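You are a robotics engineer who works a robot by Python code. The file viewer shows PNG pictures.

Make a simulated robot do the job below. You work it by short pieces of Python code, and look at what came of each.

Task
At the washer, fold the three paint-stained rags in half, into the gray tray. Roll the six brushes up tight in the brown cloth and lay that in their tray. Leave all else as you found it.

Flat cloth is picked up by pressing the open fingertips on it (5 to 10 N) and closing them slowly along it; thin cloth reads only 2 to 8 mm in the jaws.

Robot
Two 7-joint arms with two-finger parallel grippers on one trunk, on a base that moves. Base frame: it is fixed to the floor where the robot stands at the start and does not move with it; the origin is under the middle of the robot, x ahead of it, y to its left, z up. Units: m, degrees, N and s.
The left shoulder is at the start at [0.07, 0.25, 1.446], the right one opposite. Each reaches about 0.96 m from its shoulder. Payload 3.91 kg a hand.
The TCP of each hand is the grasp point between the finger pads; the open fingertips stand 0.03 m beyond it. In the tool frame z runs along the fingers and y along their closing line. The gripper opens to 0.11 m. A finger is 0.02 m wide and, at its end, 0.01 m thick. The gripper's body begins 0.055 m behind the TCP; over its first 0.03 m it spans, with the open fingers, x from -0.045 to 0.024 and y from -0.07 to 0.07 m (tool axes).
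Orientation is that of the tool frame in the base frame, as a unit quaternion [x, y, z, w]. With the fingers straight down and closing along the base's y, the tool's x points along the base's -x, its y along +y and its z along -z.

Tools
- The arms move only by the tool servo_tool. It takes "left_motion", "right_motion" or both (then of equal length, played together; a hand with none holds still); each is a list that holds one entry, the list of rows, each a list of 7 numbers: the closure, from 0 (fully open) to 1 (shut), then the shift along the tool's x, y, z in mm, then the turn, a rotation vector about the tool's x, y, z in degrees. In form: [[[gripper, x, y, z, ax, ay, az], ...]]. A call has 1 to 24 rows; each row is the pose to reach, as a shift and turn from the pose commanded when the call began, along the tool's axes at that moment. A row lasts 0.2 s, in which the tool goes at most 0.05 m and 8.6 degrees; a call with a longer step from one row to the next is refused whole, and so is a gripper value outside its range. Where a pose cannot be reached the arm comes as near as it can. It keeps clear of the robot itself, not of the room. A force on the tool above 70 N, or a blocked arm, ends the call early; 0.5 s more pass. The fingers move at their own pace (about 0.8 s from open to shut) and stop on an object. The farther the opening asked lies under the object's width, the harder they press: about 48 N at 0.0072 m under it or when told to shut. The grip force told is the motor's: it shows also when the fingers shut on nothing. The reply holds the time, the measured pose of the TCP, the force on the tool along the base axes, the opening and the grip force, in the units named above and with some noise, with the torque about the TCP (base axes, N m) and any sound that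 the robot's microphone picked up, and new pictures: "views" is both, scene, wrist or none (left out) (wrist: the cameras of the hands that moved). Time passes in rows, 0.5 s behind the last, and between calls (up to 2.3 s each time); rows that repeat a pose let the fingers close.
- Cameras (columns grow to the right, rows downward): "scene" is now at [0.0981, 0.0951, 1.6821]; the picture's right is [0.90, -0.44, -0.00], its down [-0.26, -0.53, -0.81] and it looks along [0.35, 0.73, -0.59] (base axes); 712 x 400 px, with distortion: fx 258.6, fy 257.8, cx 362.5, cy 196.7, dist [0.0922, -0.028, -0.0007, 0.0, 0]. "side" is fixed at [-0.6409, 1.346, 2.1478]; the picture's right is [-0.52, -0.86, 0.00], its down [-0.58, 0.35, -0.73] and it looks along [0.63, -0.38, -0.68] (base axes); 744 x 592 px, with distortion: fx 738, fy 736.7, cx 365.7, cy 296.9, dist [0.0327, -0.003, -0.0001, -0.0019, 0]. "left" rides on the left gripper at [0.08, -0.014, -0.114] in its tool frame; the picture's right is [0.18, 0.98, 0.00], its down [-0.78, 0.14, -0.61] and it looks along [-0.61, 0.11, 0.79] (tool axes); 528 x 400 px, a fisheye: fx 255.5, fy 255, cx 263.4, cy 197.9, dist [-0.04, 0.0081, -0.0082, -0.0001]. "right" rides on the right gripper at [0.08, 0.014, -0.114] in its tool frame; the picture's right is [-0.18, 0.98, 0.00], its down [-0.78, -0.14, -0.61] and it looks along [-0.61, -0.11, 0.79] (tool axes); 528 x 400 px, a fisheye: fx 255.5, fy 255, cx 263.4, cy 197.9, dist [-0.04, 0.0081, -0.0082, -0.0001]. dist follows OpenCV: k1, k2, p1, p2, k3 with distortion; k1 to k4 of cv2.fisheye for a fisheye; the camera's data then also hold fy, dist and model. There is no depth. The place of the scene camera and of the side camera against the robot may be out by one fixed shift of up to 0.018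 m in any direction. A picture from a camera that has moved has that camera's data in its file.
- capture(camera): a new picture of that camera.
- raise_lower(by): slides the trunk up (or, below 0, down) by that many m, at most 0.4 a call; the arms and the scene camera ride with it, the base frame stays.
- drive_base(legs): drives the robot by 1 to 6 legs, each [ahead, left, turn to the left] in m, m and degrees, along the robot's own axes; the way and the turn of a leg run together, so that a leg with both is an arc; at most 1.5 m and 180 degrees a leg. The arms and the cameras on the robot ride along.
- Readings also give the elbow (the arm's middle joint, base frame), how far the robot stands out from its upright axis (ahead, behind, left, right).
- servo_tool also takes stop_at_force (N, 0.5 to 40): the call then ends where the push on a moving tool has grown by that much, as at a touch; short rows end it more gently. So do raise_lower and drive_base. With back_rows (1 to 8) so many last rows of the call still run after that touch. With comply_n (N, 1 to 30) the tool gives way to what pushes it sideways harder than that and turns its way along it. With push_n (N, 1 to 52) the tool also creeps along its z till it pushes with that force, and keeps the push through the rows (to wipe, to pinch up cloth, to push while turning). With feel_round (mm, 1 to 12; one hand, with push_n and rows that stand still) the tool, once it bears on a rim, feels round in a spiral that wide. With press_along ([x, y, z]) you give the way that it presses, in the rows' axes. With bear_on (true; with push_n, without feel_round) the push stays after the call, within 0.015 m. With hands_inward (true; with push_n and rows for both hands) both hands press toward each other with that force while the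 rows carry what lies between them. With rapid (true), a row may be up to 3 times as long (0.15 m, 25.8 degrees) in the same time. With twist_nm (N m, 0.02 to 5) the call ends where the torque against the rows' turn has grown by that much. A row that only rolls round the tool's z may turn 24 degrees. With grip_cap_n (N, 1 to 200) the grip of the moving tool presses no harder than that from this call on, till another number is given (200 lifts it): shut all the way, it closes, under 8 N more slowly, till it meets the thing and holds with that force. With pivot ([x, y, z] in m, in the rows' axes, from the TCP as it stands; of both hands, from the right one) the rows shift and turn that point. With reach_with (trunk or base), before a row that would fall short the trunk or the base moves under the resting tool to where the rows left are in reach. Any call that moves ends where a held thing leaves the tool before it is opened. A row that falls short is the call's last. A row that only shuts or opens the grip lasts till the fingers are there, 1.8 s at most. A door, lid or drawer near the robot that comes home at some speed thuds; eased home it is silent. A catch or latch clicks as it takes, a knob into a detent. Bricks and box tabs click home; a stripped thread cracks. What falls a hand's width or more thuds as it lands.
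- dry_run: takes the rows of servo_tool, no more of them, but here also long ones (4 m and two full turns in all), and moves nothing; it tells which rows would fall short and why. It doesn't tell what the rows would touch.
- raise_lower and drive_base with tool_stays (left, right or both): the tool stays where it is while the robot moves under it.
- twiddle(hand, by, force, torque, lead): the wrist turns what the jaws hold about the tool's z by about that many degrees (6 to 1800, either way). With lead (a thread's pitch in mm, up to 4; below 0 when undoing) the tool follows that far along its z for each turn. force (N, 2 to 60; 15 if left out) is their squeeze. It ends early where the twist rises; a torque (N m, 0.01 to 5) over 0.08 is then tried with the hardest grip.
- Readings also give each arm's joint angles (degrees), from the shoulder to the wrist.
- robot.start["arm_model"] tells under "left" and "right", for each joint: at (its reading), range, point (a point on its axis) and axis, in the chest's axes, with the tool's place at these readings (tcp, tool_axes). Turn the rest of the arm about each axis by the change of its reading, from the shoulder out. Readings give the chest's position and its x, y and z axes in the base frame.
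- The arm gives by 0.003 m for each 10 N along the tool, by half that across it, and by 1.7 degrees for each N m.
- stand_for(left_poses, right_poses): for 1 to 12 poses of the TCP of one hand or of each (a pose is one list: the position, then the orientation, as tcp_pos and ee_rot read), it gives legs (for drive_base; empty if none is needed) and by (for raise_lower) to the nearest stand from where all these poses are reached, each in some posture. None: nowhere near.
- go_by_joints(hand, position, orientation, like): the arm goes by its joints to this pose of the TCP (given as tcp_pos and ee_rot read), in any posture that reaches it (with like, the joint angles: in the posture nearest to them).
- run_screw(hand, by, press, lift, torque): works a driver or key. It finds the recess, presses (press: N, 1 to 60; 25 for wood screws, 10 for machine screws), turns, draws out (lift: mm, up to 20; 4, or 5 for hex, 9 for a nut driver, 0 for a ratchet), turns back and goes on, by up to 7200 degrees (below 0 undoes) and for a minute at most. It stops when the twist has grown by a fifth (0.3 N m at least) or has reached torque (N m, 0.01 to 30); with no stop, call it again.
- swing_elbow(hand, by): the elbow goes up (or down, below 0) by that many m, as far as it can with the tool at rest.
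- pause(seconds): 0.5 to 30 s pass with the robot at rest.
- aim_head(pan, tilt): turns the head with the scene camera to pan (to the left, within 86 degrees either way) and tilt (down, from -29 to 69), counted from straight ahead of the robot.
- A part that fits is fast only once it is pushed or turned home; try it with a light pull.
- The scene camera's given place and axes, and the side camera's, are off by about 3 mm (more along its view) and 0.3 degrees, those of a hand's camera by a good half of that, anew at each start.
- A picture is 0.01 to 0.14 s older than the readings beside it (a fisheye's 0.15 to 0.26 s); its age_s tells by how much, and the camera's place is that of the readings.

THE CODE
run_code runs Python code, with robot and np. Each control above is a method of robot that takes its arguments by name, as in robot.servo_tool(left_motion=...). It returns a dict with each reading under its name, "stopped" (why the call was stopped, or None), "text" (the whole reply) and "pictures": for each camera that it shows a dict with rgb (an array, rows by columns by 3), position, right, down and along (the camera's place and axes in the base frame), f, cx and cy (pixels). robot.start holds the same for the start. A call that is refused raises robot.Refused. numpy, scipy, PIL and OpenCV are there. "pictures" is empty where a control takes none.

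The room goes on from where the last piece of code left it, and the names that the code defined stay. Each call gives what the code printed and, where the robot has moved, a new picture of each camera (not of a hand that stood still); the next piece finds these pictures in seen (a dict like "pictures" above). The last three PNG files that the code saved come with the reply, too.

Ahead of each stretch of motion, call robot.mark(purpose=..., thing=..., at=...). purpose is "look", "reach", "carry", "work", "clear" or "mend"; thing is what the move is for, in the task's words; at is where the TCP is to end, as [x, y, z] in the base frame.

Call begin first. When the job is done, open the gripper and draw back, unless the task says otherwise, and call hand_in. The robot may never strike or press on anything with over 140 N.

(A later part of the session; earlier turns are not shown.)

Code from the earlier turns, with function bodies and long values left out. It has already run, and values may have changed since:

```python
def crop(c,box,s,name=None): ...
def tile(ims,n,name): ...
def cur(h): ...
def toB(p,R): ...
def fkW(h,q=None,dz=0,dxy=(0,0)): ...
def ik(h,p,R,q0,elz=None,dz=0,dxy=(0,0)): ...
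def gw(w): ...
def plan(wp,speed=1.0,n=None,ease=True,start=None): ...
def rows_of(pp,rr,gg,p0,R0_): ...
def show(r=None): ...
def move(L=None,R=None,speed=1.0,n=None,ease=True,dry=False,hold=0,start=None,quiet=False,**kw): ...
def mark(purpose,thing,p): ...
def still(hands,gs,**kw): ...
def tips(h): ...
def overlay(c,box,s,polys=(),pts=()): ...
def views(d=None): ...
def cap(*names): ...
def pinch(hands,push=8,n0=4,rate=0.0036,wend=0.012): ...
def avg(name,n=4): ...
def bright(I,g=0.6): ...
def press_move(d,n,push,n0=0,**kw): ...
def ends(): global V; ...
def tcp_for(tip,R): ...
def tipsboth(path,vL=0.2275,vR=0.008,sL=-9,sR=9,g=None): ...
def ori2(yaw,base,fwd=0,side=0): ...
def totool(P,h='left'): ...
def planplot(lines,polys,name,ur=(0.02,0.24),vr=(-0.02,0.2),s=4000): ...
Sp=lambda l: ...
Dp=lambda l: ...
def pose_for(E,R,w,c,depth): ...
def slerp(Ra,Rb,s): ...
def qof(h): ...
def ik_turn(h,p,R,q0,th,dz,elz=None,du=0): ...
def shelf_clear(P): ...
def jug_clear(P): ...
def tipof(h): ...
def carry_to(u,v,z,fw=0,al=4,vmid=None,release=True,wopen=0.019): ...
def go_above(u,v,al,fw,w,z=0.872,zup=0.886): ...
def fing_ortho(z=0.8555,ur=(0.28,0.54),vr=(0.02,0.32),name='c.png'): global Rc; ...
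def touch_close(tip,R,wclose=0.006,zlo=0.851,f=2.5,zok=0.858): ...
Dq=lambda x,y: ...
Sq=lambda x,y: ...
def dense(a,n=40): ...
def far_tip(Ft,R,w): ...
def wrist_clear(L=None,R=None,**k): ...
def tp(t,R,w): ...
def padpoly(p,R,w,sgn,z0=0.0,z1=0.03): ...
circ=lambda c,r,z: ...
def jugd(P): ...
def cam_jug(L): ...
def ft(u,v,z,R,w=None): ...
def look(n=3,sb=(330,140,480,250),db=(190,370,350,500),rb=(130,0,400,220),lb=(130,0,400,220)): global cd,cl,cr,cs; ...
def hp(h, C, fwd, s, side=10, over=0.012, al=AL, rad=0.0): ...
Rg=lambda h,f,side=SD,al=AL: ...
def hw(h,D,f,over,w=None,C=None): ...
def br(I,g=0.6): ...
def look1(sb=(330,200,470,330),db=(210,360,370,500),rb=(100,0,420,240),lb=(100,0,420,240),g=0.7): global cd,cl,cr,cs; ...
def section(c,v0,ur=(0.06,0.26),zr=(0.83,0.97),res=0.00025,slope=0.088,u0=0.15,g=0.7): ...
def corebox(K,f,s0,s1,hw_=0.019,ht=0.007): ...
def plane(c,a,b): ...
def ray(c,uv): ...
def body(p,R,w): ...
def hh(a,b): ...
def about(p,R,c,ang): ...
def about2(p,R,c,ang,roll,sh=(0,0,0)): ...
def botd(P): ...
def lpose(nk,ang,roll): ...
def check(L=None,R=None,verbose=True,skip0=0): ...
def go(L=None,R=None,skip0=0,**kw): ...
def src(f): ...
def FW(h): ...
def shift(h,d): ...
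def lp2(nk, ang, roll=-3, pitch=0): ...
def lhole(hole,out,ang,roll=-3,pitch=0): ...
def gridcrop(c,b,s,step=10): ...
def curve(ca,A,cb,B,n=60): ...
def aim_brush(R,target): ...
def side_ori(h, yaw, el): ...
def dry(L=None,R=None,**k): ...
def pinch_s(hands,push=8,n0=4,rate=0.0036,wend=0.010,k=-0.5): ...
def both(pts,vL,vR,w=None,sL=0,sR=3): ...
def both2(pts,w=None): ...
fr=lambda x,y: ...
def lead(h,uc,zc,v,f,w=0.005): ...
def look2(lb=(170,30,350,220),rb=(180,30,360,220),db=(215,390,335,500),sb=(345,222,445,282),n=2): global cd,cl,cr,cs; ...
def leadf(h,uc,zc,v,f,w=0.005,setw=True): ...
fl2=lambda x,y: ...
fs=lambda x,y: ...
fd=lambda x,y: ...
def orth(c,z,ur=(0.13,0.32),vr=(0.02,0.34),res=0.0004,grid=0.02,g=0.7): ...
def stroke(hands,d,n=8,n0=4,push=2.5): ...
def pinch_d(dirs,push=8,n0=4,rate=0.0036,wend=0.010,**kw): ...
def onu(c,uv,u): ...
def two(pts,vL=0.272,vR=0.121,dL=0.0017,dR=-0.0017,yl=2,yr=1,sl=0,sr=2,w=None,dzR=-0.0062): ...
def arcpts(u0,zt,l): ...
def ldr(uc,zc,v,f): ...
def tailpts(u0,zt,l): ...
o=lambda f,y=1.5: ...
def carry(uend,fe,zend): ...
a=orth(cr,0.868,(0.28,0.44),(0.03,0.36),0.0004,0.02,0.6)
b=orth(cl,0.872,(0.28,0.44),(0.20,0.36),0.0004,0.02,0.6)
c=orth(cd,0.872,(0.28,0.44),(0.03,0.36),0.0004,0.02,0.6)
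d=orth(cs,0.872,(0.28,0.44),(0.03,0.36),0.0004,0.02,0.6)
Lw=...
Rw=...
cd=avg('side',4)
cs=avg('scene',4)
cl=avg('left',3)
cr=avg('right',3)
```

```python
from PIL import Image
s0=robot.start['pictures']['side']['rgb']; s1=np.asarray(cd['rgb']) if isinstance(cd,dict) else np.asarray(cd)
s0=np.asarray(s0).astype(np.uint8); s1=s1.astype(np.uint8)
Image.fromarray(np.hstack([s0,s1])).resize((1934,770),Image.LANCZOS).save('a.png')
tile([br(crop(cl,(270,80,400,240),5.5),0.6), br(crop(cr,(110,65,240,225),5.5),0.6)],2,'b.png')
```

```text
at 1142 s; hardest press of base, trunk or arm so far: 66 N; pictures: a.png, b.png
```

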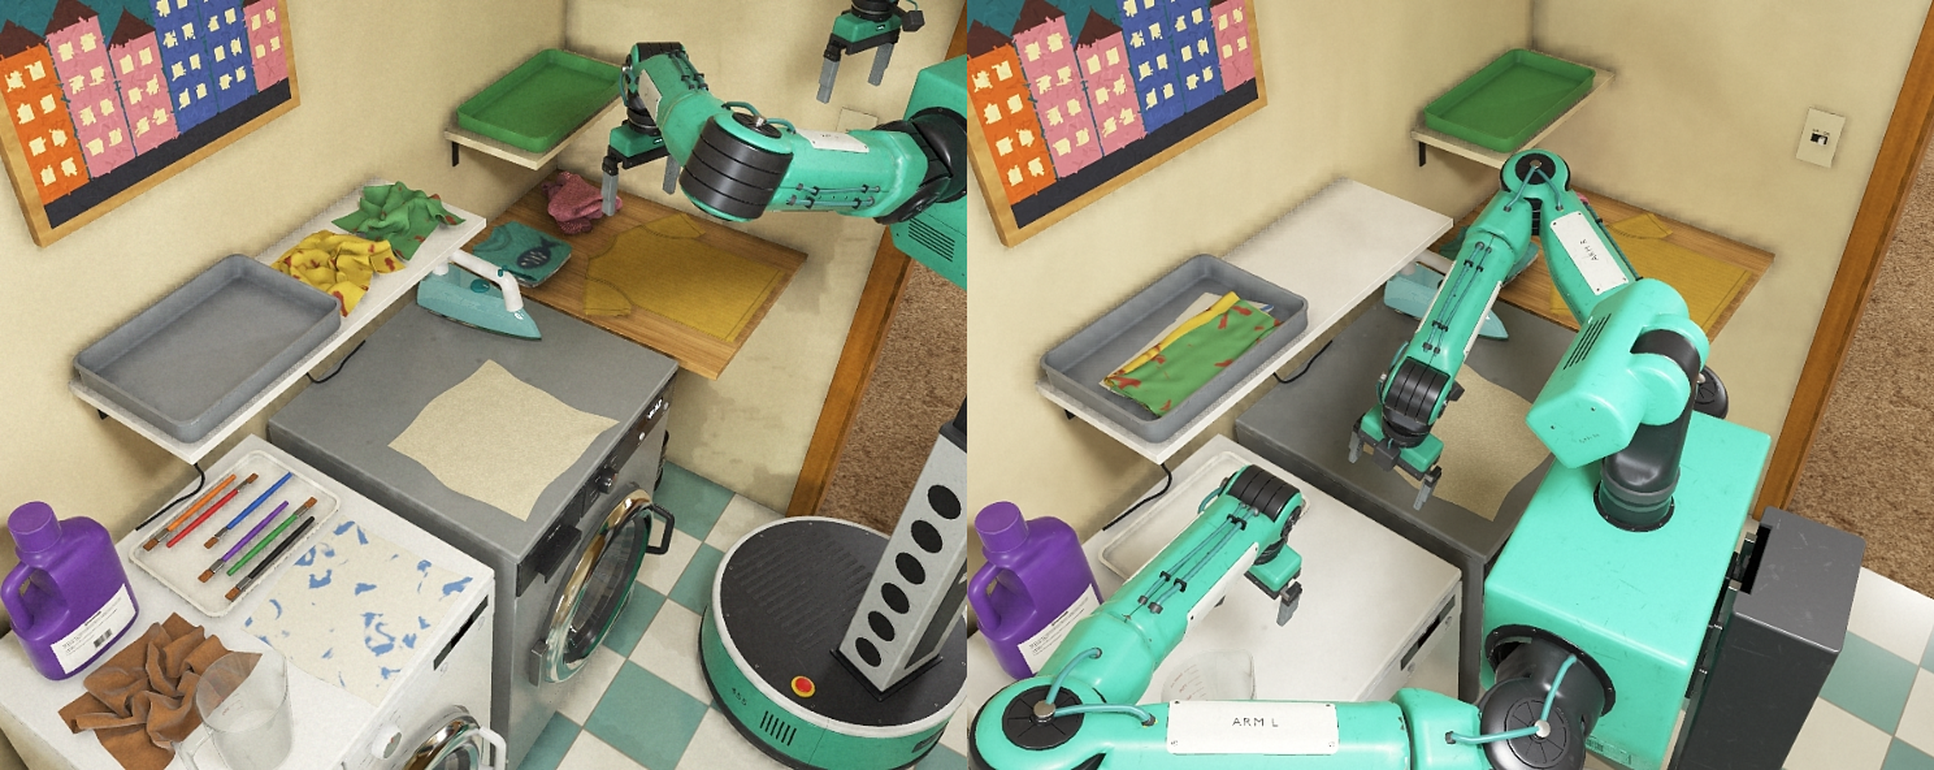

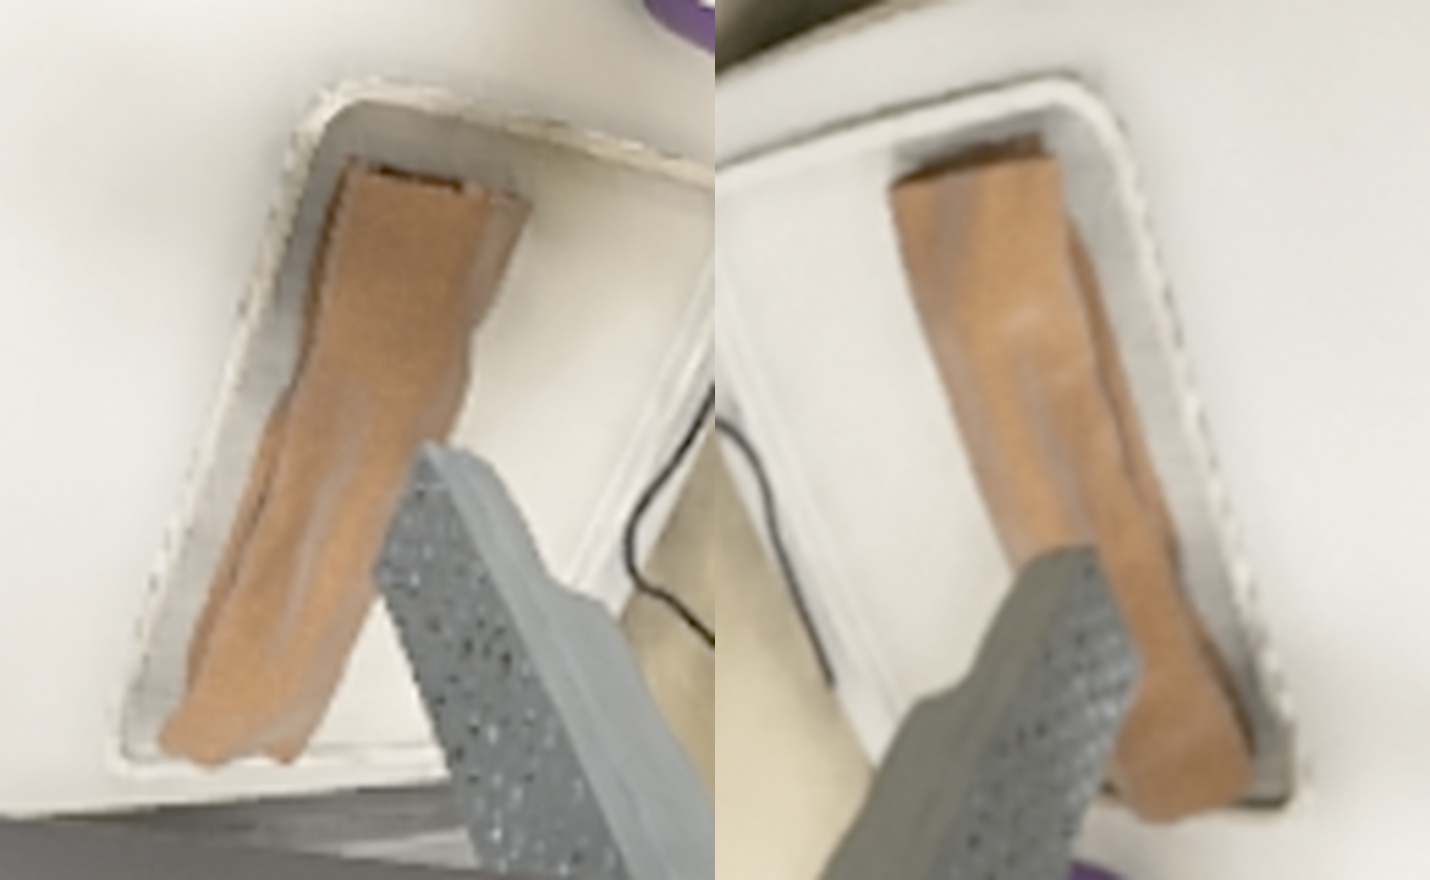

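Request:
hand_in()

```text
Handed in.
```

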